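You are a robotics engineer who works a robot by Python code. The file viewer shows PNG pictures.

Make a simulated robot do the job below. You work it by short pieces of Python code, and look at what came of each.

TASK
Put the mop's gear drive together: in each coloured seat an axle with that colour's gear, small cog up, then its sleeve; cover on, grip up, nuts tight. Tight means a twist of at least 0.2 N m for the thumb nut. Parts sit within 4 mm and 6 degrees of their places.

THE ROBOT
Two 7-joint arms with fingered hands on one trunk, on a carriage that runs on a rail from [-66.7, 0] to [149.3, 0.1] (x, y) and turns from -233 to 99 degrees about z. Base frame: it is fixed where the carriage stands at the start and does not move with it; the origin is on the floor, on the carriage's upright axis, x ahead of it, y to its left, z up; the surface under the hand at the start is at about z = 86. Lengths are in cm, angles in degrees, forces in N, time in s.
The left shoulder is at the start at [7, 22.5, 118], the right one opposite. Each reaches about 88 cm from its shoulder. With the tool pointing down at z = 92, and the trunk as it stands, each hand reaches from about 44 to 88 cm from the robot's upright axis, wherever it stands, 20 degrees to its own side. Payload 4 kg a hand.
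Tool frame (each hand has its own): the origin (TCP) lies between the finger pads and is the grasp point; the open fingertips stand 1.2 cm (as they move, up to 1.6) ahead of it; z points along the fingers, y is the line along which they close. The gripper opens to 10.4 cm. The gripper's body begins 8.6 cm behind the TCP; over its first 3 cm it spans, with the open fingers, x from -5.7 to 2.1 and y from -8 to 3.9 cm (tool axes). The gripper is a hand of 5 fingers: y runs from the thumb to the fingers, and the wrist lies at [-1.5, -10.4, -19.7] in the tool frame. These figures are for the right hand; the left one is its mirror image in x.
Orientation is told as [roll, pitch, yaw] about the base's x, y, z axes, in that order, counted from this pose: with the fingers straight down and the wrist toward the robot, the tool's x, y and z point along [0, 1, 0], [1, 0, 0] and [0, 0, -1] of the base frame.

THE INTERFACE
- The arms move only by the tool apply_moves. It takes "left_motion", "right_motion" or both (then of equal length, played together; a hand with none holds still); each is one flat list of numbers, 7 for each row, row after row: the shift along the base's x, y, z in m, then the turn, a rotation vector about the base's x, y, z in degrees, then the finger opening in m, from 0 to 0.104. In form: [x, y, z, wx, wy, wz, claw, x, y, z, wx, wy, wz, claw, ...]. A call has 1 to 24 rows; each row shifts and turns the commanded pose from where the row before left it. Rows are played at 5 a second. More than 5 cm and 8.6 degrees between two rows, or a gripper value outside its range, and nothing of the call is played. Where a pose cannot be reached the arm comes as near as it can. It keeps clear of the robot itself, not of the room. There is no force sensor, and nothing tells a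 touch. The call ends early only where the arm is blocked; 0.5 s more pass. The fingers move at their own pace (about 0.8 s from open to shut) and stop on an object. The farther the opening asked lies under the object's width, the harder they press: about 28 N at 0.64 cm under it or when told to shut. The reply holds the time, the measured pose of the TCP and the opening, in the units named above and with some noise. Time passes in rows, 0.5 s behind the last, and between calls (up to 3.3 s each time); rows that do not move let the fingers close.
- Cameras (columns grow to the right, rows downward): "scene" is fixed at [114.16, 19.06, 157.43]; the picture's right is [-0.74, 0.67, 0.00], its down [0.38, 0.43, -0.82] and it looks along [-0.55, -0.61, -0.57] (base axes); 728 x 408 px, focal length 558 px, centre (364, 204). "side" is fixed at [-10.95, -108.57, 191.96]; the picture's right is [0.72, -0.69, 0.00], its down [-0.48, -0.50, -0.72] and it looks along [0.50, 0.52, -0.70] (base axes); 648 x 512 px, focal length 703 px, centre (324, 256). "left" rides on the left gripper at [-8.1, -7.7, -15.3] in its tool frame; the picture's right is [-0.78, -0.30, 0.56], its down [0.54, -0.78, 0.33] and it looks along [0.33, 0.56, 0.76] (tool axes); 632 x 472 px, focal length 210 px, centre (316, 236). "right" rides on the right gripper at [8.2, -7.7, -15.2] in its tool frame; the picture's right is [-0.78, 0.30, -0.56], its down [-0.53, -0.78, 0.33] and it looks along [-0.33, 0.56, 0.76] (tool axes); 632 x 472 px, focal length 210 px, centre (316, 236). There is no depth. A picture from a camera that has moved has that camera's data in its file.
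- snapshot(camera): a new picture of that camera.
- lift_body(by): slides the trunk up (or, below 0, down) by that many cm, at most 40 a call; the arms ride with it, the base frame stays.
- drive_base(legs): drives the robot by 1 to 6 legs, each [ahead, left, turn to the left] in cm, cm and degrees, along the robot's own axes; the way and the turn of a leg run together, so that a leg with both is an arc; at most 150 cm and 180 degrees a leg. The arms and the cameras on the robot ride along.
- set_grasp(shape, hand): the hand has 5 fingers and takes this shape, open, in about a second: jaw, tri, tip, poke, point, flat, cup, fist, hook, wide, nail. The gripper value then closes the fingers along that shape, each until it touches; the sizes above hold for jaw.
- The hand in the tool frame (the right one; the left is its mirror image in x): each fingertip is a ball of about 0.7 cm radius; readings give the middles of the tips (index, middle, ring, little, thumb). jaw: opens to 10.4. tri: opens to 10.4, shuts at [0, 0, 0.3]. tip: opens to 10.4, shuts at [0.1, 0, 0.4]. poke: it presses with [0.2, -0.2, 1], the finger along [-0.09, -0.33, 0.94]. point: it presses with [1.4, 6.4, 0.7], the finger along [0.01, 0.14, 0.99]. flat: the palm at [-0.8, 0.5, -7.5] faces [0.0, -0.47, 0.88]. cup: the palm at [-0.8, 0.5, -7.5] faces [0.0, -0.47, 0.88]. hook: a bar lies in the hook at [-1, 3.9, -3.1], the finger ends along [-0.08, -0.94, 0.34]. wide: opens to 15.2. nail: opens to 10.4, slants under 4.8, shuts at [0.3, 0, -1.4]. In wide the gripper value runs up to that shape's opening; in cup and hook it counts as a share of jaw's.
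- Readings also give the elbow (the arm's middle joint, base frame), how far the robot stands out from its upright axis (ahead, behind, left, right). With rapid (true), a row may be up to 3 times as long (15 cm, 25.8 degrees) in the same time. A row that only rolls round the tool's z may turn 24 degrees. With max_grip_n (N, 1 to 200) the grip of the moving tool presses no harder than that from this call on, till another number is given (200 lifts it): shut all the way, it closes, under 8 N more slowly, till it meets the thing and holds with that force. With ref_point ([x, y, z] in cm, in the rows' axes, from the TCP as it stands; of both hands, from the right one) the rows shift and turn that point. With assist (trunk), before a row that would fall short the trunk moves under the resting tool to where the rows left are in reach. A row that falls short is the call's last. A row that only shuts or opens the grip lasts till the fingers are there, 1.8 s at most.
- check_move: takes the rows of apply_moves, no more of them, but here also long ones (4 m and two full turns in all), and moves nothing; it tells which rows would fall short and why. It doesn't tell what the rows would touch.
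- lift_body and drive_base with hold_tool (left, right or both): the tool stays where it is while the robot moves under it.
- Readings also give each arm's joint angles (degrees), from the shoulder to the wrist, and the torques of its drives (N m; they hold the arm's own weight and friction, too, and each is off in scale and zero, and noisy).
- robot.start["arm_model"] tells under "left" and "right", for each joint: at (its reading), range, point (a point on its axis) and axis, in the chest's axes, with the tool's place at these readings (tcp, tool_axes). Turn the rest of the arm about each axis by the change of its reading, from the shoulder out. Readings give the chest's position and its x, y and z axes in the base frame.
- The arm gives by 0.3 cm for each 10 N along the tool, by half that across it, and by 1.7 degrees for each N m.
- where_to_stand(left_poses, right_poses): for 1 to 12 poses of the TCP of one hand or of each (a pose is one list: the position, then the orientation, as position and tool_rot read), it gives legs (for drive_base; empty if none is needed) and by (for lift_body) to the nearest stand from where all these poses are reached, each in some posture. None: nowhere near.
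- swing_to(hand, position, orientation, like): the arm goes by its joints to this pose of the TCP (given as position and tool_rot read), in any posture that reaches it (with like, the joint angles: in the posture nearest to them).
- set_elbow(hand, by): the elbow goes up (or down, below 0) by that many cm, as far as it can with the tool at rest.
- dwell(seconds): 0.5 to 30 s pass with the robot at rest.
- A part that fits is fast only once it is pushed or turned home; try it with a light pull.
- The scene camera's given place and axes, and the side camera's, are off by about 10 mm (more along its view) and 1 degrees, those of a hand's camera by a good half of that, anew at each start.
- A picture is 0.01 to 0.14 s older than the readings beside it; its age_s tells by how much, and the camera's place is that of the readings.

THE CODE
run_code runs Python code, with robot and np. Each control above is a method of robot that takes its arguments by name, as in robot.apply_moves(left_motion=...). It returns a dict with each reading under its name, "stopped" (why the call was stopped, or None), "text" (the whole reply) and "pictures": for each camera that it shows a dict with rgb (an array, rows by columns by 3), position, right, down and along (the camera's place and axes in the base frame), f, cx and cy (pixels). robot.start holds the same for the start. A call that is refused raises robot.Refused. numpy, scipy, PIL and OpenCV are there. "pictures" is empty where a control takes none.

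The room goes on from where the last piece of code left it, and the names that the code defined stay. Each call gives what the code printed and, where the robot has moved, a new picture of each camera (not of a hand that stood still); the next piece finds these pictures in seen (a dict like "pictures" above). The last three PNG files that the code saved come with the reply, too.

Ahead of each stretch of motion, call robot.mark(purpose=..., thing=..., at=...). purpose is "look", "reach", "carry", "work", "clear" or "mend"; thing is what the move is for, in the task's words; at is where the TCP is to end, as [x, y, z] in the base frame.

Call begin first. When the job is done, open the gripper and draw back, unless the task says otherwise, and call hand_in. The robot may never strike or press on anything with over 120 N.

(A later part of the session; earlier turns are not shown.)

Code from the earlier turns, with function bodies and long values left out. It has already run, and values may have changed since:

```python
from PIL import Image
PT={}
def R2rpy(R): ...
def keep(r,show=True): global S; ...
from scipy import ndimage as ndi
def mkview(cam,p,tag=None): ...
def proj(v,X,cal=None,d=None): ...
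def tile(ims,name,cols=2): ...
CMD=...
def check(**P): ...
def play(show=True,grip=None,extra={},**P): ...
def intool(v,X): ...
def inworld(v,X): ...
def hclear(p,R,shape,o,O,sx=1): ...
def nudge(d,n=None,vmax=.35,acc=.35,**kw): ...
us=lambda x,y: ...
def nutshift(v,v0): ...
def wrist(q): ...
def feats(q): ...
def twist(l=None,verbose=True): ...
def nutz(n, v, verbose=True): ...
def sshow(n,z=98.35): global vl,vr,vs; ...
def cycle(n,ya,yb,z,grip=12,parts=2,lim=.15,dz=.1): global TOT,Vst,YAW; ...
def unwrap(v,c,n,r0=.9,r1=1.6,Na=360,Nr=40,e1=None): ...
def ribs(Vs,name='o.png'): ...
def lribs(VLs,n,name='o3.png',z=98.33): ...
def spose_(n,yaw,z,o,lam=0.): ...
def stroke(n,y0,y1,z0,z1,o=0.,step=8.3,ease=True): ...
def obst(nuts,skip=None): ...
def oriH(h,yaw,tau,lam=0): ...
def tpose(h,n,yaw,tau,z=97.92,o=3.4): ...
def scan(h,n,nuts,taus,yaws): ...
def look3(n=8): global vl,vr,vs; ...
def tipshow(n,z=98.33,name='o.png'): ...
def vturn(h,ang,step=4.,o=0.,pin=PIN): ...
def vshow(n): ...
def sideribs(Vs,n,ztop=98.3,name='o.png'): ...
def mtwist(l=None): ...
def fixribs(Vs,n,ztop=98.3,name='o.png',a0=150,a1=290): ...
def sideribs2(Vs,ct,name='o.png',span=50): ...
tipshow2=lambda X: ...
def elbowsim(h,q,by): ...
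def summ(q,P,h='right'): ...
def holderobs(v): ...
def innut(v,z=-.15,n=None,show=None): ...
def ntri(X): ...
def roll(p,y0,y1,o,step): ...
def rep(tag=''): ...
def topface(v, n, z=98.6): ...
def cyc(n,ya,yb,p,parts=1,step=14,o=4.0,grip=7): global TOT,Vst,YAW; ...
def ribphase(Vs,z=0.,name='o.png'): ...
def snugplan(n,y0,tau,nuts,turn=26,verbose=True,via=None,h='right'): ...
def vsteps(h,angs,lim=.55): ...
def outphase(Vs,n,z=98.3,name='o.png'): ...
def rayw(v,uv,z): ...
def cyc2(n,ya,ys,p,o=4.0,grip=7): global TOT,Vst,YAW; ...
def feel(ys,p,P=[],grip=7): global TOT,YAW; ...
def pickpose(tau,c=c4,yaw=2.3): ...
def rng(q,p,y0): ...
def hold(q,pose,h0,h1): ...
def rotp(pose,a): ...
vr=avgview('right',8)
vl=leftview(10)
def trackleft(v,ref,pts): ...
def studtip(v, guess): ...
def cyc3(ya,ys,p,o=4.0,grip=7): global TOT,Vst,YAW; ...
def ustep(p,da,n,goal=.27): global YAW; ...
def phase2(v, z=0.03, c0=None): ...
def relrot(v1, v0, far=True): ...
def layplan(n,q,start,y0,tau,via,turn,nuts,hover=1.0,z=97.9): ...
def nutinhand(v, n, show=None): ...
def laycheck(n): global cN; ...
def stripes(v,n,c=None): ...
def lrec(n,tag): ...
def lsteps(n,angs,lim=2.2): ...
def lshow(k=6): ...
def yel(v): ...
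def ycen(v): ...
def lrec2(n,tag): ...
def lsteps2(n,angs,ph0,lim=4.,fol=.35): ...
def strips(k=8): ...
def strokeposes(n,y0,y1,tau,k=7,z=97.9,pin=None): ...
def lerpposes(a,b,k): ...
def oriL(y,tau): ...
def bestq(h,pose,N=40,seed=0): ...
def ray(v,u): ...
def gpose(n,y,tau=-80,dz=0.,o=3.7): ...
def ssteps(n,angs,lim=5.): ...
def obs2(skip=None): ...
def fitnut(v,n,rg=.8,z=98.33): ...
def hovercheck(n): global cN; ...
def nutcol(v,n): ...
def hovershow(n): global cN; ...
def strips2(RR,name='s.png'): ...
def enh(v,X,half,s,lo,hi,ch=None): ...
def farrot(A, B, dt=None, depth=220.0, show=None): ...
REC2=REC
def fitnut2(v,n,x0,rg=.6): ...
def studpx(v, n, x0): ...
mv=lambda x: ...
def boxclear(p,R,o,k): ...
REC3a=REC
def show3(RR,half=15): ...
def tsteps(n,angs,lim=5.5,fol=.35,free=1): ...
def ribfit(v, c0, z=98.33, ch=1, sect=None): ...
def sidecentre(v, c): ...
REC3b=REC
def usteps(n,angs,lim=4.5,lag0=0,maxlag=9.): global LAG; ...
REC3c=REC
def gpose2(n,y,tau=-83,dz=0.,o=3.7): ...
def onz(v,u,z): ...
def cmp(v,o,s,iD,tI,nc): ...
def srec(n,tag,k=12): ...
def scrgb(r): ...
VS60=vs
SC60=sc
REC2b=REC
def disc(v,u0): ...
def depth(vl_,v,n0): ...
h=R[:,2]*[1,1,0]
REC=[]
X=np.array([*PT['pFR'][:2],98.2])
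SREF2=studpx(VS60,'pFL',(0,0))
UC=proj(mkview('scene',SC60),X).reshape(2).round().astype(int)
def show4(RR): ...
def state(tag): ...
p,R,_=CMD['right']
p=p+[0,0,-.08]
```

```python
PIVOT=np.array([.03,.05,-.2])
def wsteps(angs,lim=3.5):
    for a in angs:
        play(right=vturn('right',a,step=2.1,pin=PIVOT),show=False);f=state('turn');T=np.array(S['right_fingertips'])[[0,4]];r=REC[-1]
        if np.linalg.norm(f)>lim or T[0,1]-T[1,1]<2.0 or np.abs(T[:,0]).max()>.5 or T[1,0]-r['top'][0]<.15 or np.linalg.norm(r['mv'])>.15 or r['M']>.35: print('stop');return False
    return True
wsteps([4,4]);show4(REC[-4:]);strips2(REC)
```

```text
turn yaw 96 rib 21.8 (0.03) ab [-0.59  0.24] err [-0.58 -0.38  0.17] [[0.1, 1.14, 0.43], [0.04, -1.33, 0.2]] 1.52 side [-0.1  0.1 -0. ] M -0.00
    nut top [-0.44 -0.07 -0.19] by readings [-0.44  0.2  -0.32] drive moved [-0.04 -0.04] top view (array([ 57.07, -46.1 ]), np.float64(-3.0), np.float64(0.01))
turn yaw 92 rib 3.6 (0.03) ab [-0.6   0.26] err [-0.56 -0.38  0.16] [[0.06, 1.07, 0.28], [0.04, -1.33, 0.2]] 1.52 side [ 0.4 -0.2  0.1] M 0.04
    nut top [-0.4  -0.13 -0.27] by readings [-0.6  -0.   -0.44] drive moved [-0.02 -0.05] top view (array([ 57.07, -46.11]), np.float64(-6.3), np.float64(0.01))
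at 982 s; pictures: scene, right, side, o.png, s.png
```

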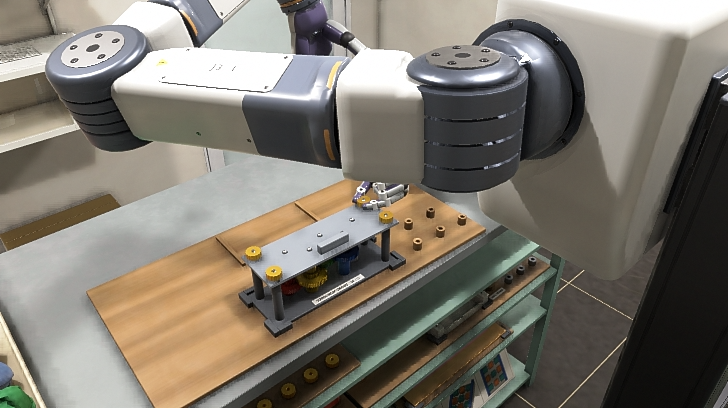

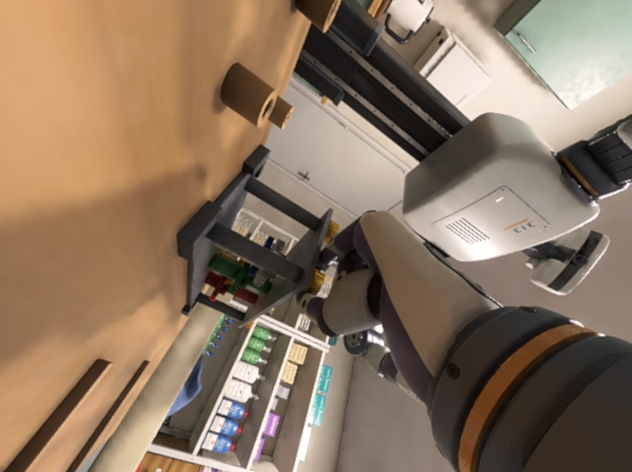

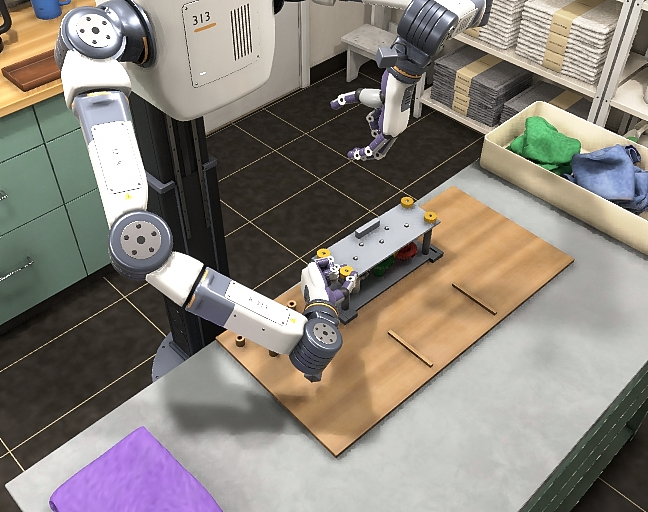

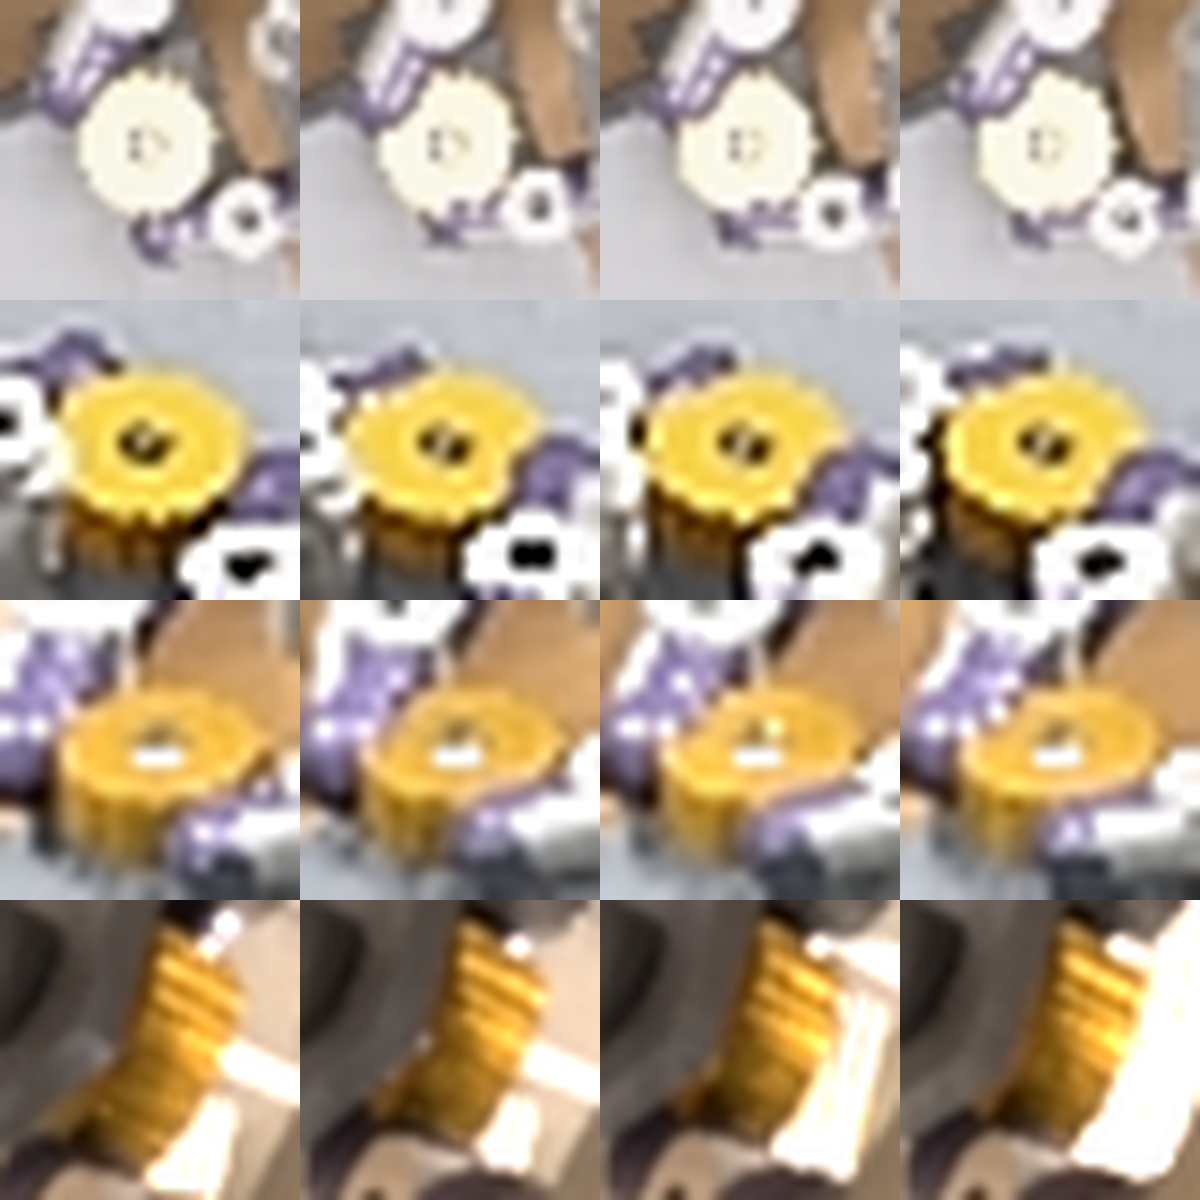

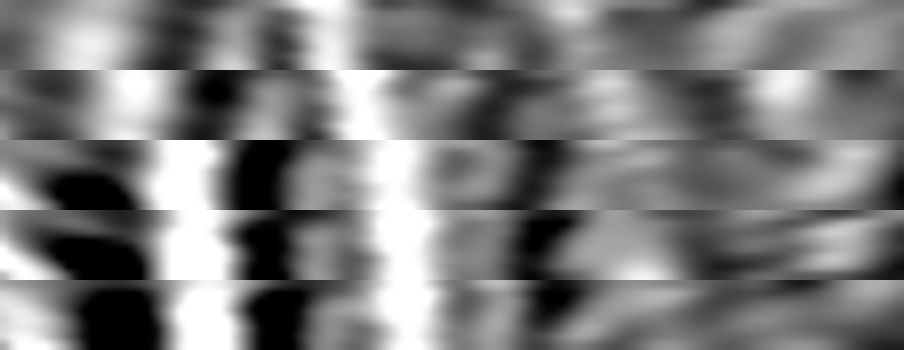

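```python
P=vturn('right',22,step=4.4,pin=PIVOT);offL=REC[-1]['v']['tp']-CMD['right'][0]
print(check(right=P)[:22],[(round(R2rpy(R)[2]),hclear(p+offL,R,'tip',3.3,obs2('pFR'),1)[:2]) for p,R,o in P])
def wsteps(angs,lim=3.5,maxlag=7):
    global LAG
    for a in angs:
        ph=REC[-1]['ph'];play(right=vturn('right',a,step=2.6,pin=PIVOT),show=False);f=state('turn');T=np.array(S['right_fingertips'])[[0,4]];r=REC[-1];d=(r['ph']-ph+8)%22.5-8;LAG+=a-d;print('    followed %.1f of %.0f, lag %.1f'%(d,a,LAG))
        if np.linalg.norm(f)>lim or T[0,1]-T[1,1]<2.0 or np.abs(T[:,0]).max()>.5 or T[1,0]-r['top'][0]<.15 or np.linalg.norm(r['mv'])>.15 or r['M']>.35 or LAG>maxlag: print('stop');return False
    return True
LAG=.9;wsteps([5,5,5,5]);show4(REC[-5:]);strips2(REC[2:])
```

```text
every row is in reach
 [(88, (1.26, 'pNRn')), (83, (1.1, 'pNRn')), (79, (0.91, 'pNRn')), (74, (0.64, 'pNRn')), (70, (0.3, 'pNRn'))]
turn yaw 87 rib 9.0 (0.01) ab [-0.58  0.24] err [-0.55 -0.38  0.17] [[0.06, 1.07, 0.28], [0.04, -1.33, 0.2]] 1.51 side [ 0.1  0.1 -0. ] M -0.00
    nut top [-0.37 -0.16 -0.29] by readings [-0.43 -0.06 -0.37] drive moved [-0.02 -0.07] top view (array([ 57.05, -46.08]), np.float64(-5.2), np.float64(0.005))
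    followed 5.4 of 5, lag 0.5
turn yaw 82 rib 11.8 (0.02) ab [-0.6   0.25] err [-0.47 -0.51  0.2 ] [[0.06, 1.07, 0.28], [0.04, -1.33, 0.2]] 1.51 side [-0.2 -0.2  0.1] M 0.06
    nut top [-0.39 -0.16 -0.25] by readings [-0.43  0.04 -0.36] drive moved [-0.03 -0.06] top view (array([ 57.03, -46.12]), np.float64(5.4), np.float64(0.006))
    followed 2.9 of 5, lag 2.7
turn yaw 77 rib 14.1 (0.02) ab [-0.56  0.23] err [-0.48 -0.53  0.21] [[0.06, 1.07, 0.28], [0.04, -1.33, 0.2]] 1.51 side [-0.2 -0.4  0.2] M 0.10
    nut top [-0.42 -0.15 -0.18] by readings [-0.5   0.09 -0.34] drive moved [-0.04 -0.06] top view (array([ 56.99, -46.11]), np.float64(6.7), np.float64(0.009))
    followed 2.2 of 5, lag 5.4
turn yaw 72 rib 14.8 (0.02) ab [-0.49  0.29] err [-0.46 -0.52  0.19] [[0.06, 1.07, 0.28], [0.04, -1.33, 0.2]] 1.48 side [ 0.5 -0.3  0.1] M 0.06
    nut top [-0.44 -0.2  -0.24] by readings [-0.46  0.04 -0.37] drive moved [-0.04 -0.07] top view (array([ 56.98, -46.07]), np.float64(2.0), np.float64(0.009))
    followed 0.8 of 5, lag 9.7
stop
at 985 s; pictures: scene, right, side, o.png, s.png
```

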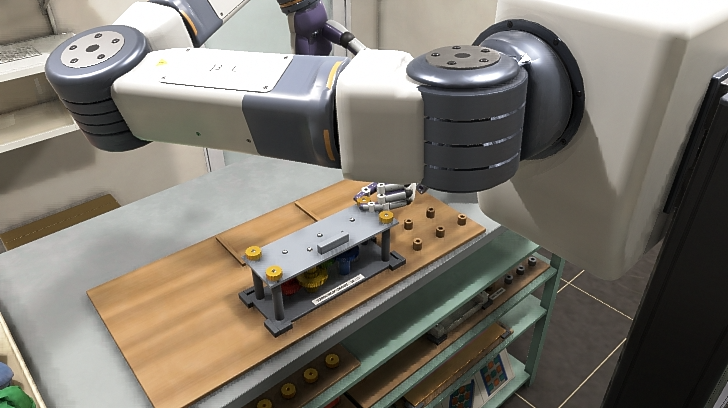

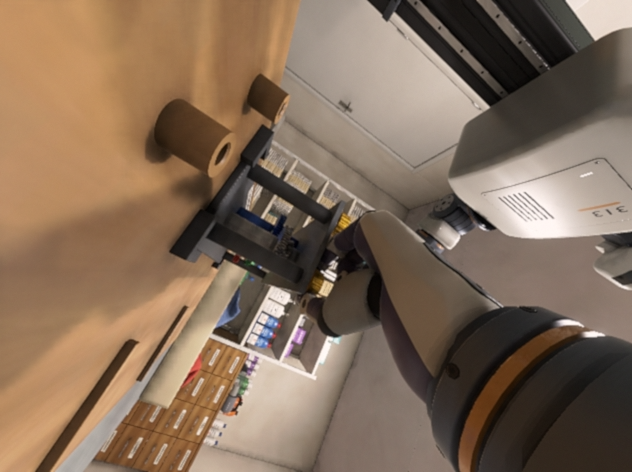

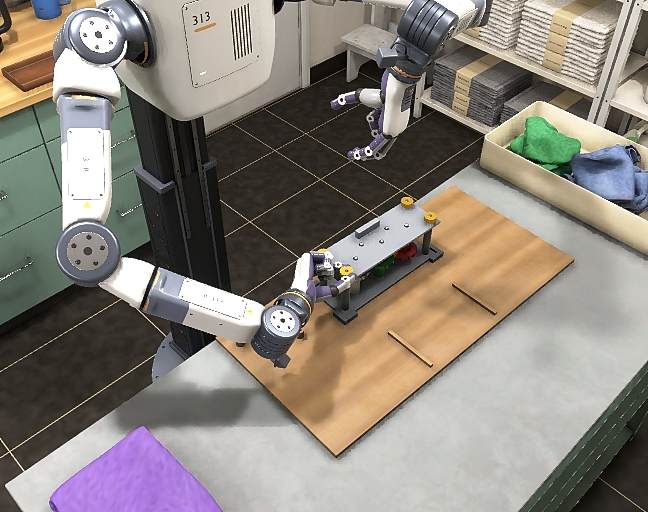

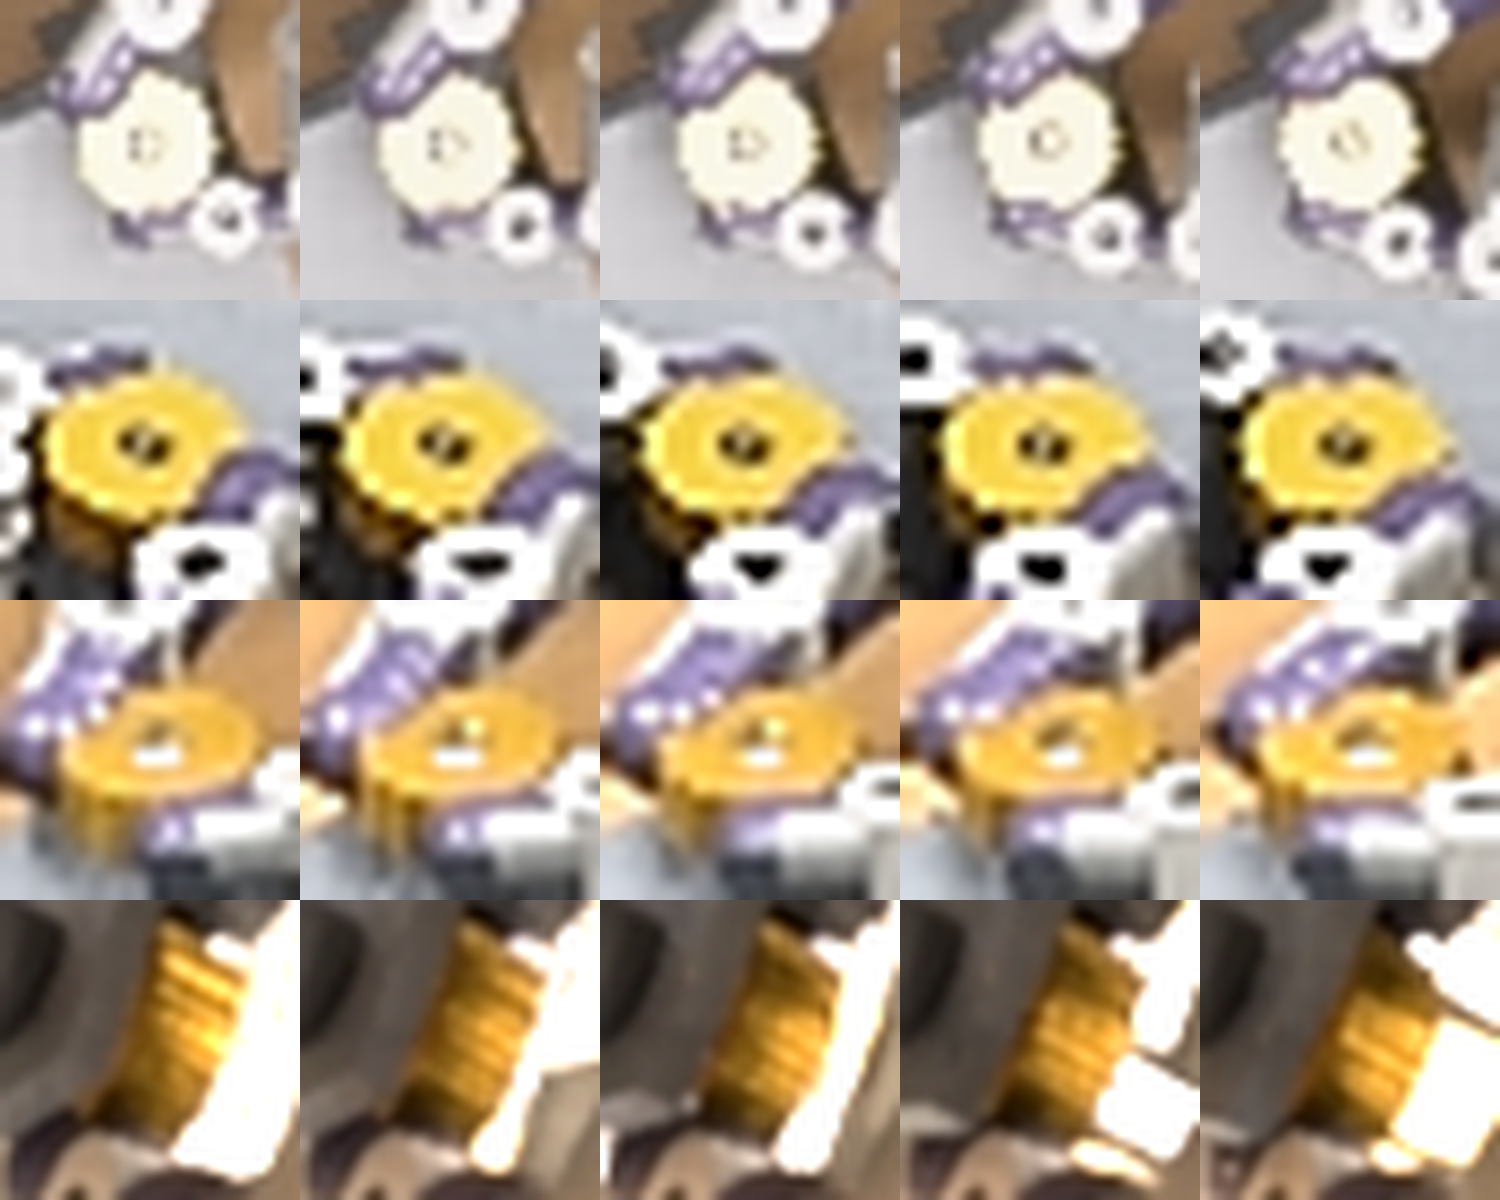

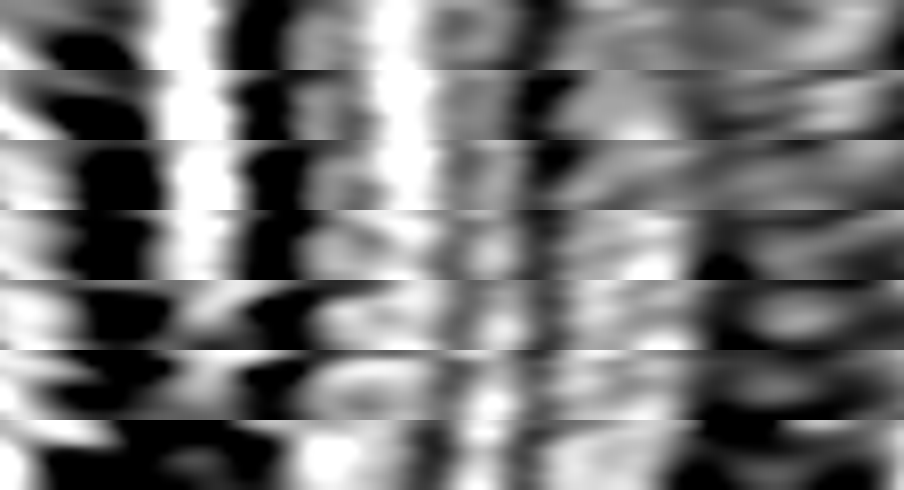

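```python
p,R,_=CMD['right'];B=vturn('right',-28,step=7,o=3.5,pin=PIVOT)
P=[(p,R,3.5)]+[(b[0]+[0,0,.2*(k<3)],b[1],3.5) for k,b in enumerate(B)]
print(check(right=P)[:22]);REC2c=REC;play(right=P,show=False);REC=[]
f=state('open');print(depth(REC[0]['vl'],REC[0]['v'],PT['pFR'][:2]))
tile([enh(r['vl'],X,11,18,120,255) for r in (REC2c[0],REC[0])]+[Image.fromarray(np.clip(scrgb(r)[UC[1]-10:UC[1]+10,UC[0]-10:UC[0]+10].astype(float)*1.3,0,255).astype(np.uint8)).resize((396,396),Image.LANCZOS) for r in (REC2c[0],REC[0])],'o.png',cols=4);strips2([REC2c[0],REC[0]])
```

```text
every row is in reach

open yaw 100 rib 16.4 (0.01) ab [-0.45  0.2 ] err [-0.56 -0.46  0.21] [[-0.02, 2.47, 0.38], [-0.03, -2.54, 0.28]] 3.6 side [ 0.4 -0.1  0. ] M 0.02
    nut top [-0.32  0.06 -0.31] by readings [-0.43  0.03 -0.36] drive moved [-0.05 -0.03] top view (array([ 56.95, -46.06]), np.float64(-1.4), np.float64(0.011))
span 6.46 skew -6.1 | toward index 0.04 ahead 1.06 | discs in tool [[-0.54, 3.16, -1.19], [-0.68, -3.27, -1.9]]
at 987 s; pictures: scene, right, side, o.png, s.png
```

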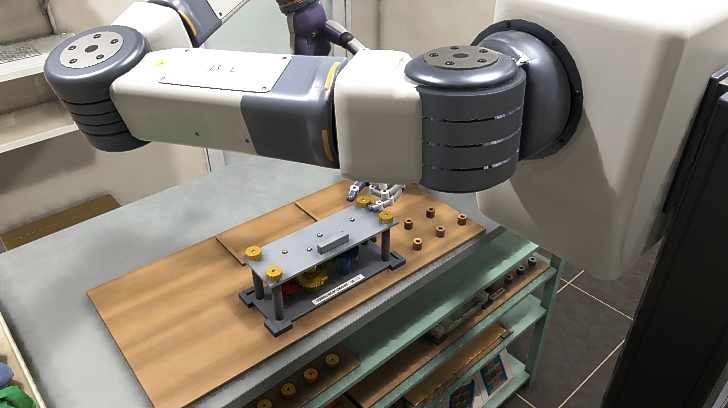

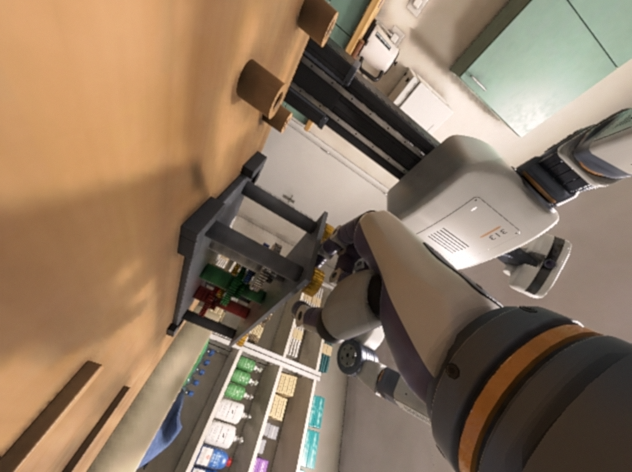

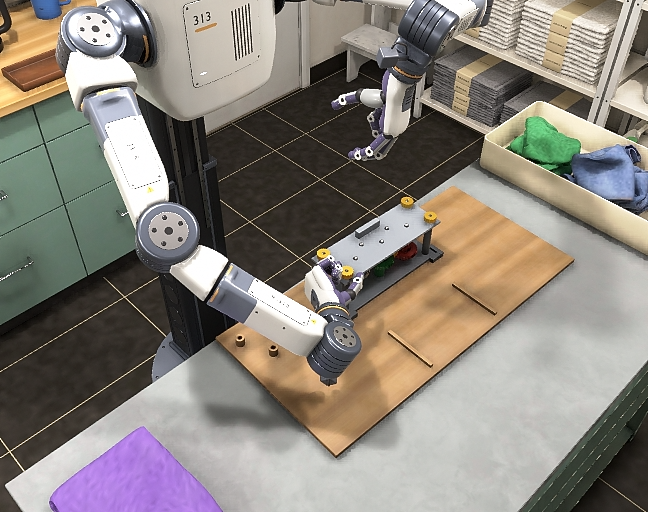

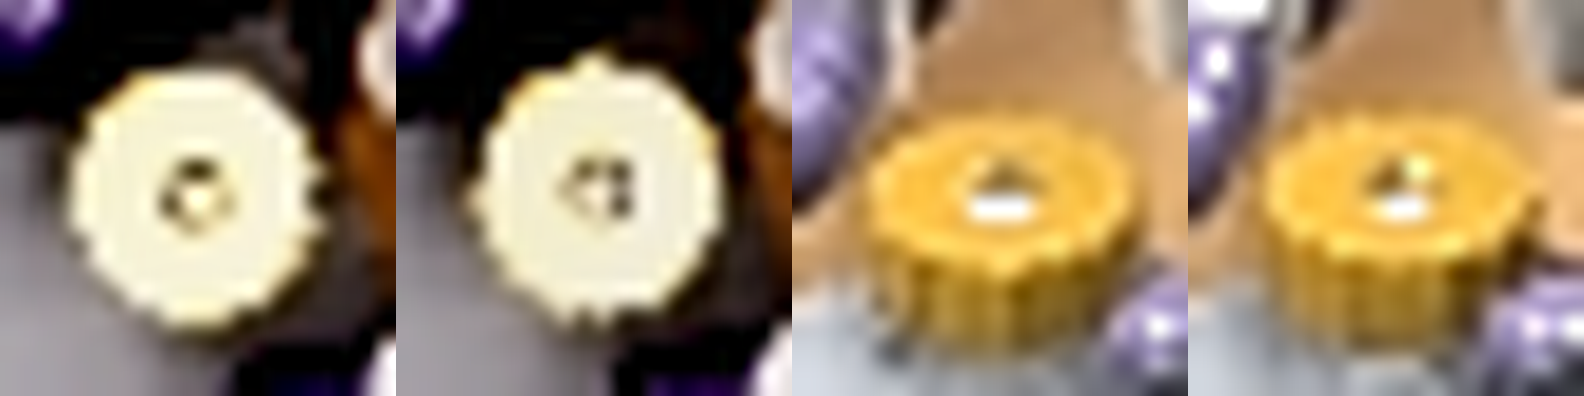

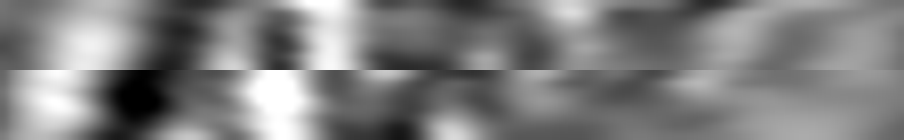

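```python
robot.mark(purpose='work',thing='thumb nut',at=[57.0,-46.05,97.8])
p,R,_=CMD['right'];p=p-R[:,2]*[1,1,0]*.16
SREF2=studpx(REC[0]['vs'],'pFL',(0,0))
play(right=[(p,R,0.),(p,R,0.)],grip=10,show=False);f=state('10 N')
if REC[-1]['M']<.15 and REC[-1]['top'][2]<0 and np.linalg.norm(REC[-1]['mv'])<.08:
    play(right=[(p,R,0.),(p,R,0.)],grip=15,show=False);f=state('15 N')
    if REC[-1]['M']<.15 and np.linalg.norm(f)<2.5 and np.linalg.norm(REC[-1]['mv'])<.1:
        LAG=0;wsteps([4,5],maxlag=20)
show4(REC[-5:]);strips2(REC[1:])
```

```text
10 N yaw 100 rib 6.5 (0.02) ab [-0.37  0.21] err [-0.46 -0.66  0.12] [[-0.03, 1.71, 0.38], [-0.1, -1.97, 0.28]] 2.02 side [ 0.5 -0.3  0.1] M 0.07
    nut top [-0.47  0.07 -0.06] by readings [-0.53  0.14 -0.13] drive moved [-0.04  0.  ] top view (array([ 57.04, -46.11]), np.float64(-1.9), np.float64(0.009))
15 N yaw 100 rib 5.2 (0.02) ab [-0.72  0.24] err [-0.38 -0.54  0.24] [[-0.01, 1.3, 0.31], [0.02, -1.23, 0.17]] 1.59 side [ 0.7  0.8 -0.4] M -0.21
    nut top [-0.35  0.21 -0.36] by readings [-0.46  0.17 -0.4 ] drive moved [-0.1  -0.07] top view (array([ 56.92, -46.04]), np.float64(-2.4), np.float64(0.007))
at 989 s; pictures: scene, right, side, o.png, s.png
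```

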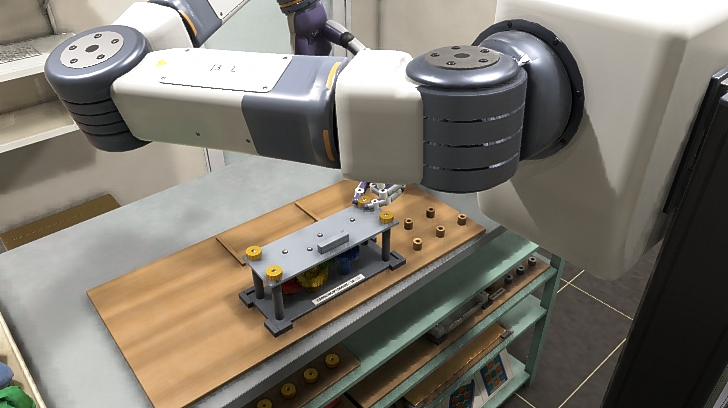

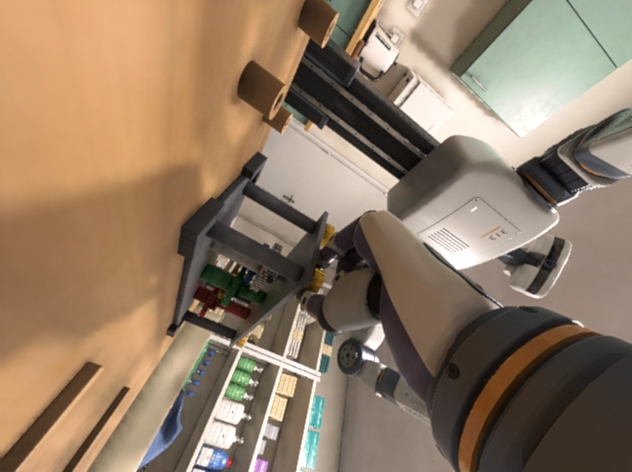

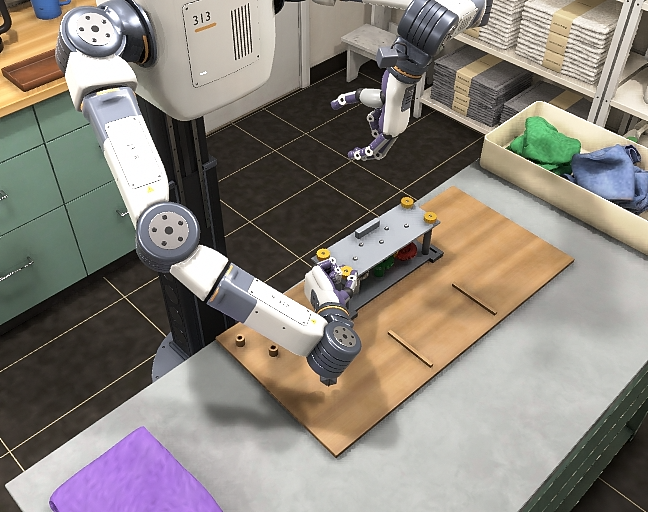

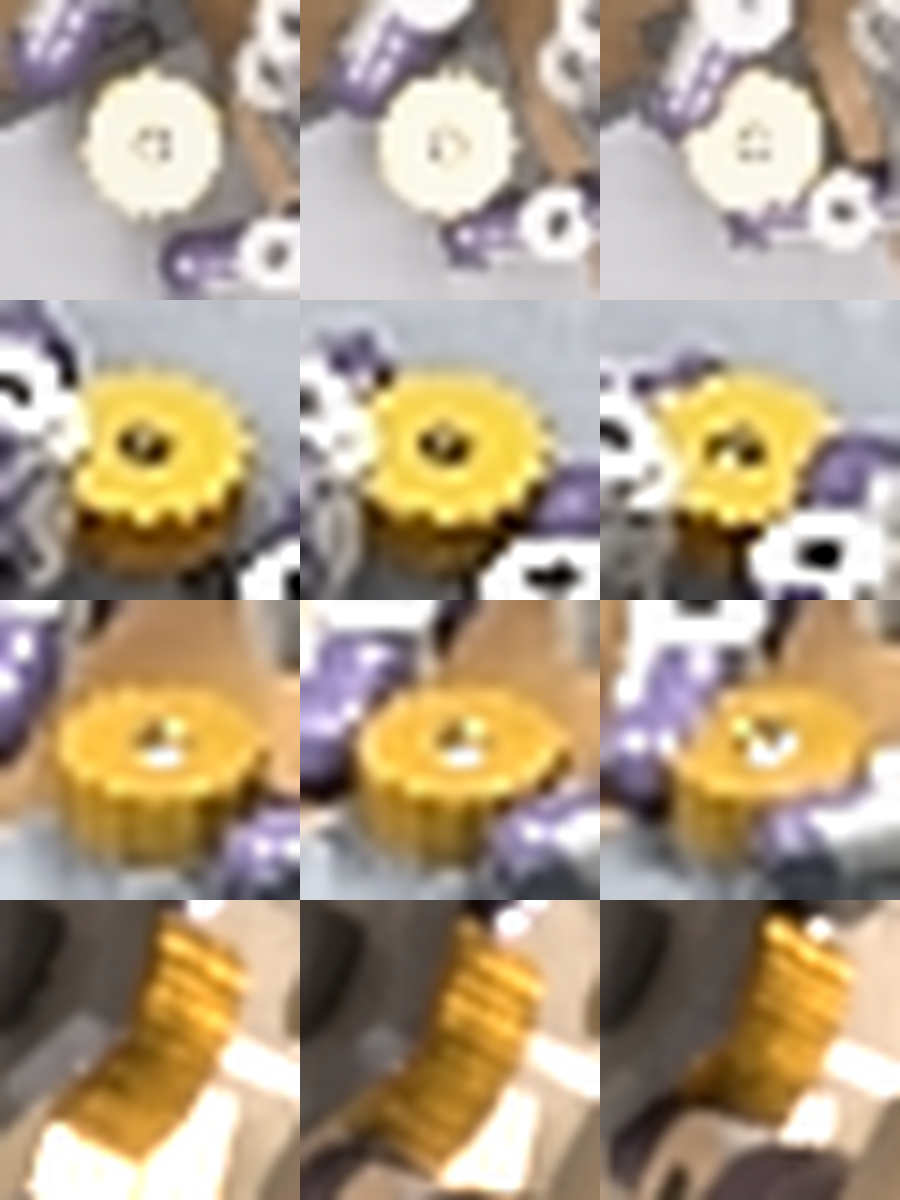

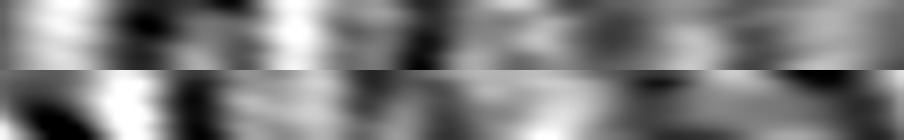

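```python
SREF2=studpx(REC[-1]['vs'],'pFL',(0,0));LAG=0;PIVOT=np.array([.03,.08,-.18])
ok=wsteps([4,5,5],maxlag=30)
show4(REC[-5:]);strips2(REC[2:])
```

```text
turn yaw 96 rib 8.5 (0.01) ab [-0.77  0.29] err [-0.25 -0.44  0.11] [[0.1, 1.15, 0.29], [0.0, -1.05, 0.16]] 1.6 side [ 0.7  1.9 -1. ] M -0.48
    nut top [-0.29  0.25 -0.61] by readings [-0.43  0.12 -0.63] drive moved [ 0.01 -0.02] top view (array([ 56.88, -45.98]), np.float64(-1.1), np.float64(0.002))
    followed 3.2 of 4, lag 0.8
turn yaw 91 rib 2.4 (0.03) ab [-0.82  0.28] err [-0.19 -0.44  0.13] [[0.1, 1.15, 0.29], [-0.03, -1.22, 0.22]] 1.53 side [ 0.7  2.2 -1.2] M -0.55
    nut top [-0.29  0.26 -0.56] by readings [-0.51  0.04 -0.58] drive moved [ 0.05 -0.04] top view (array([ 56.86, -45.93]), np.float64(-2.3), np.float64(0.009))
    followed -6.1 of 5, lag 11.8
turn yaw 86 rib 5.7 (0.03) ab [-0.83  0.28] err [-0.32 -0.48  0.24] [[0.11, 1.1, 0.29], [0.0, -1.22, 0.23]] 1.52 side [ 0.5  2.3 -1.2] M -0.59
    nut top [-0.3   0.29 -0.53] by readings [-0.46  0.14 -0.55] drive moved [ 0.05 -0.04] top view (array([ 56.85, -45.83]), np.float64(-0.5), np.float64(0.011))
    followed 3.3 of 5, lag 13.6
at 992 s; pictures: scene, right, side, o.png, s.png
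```

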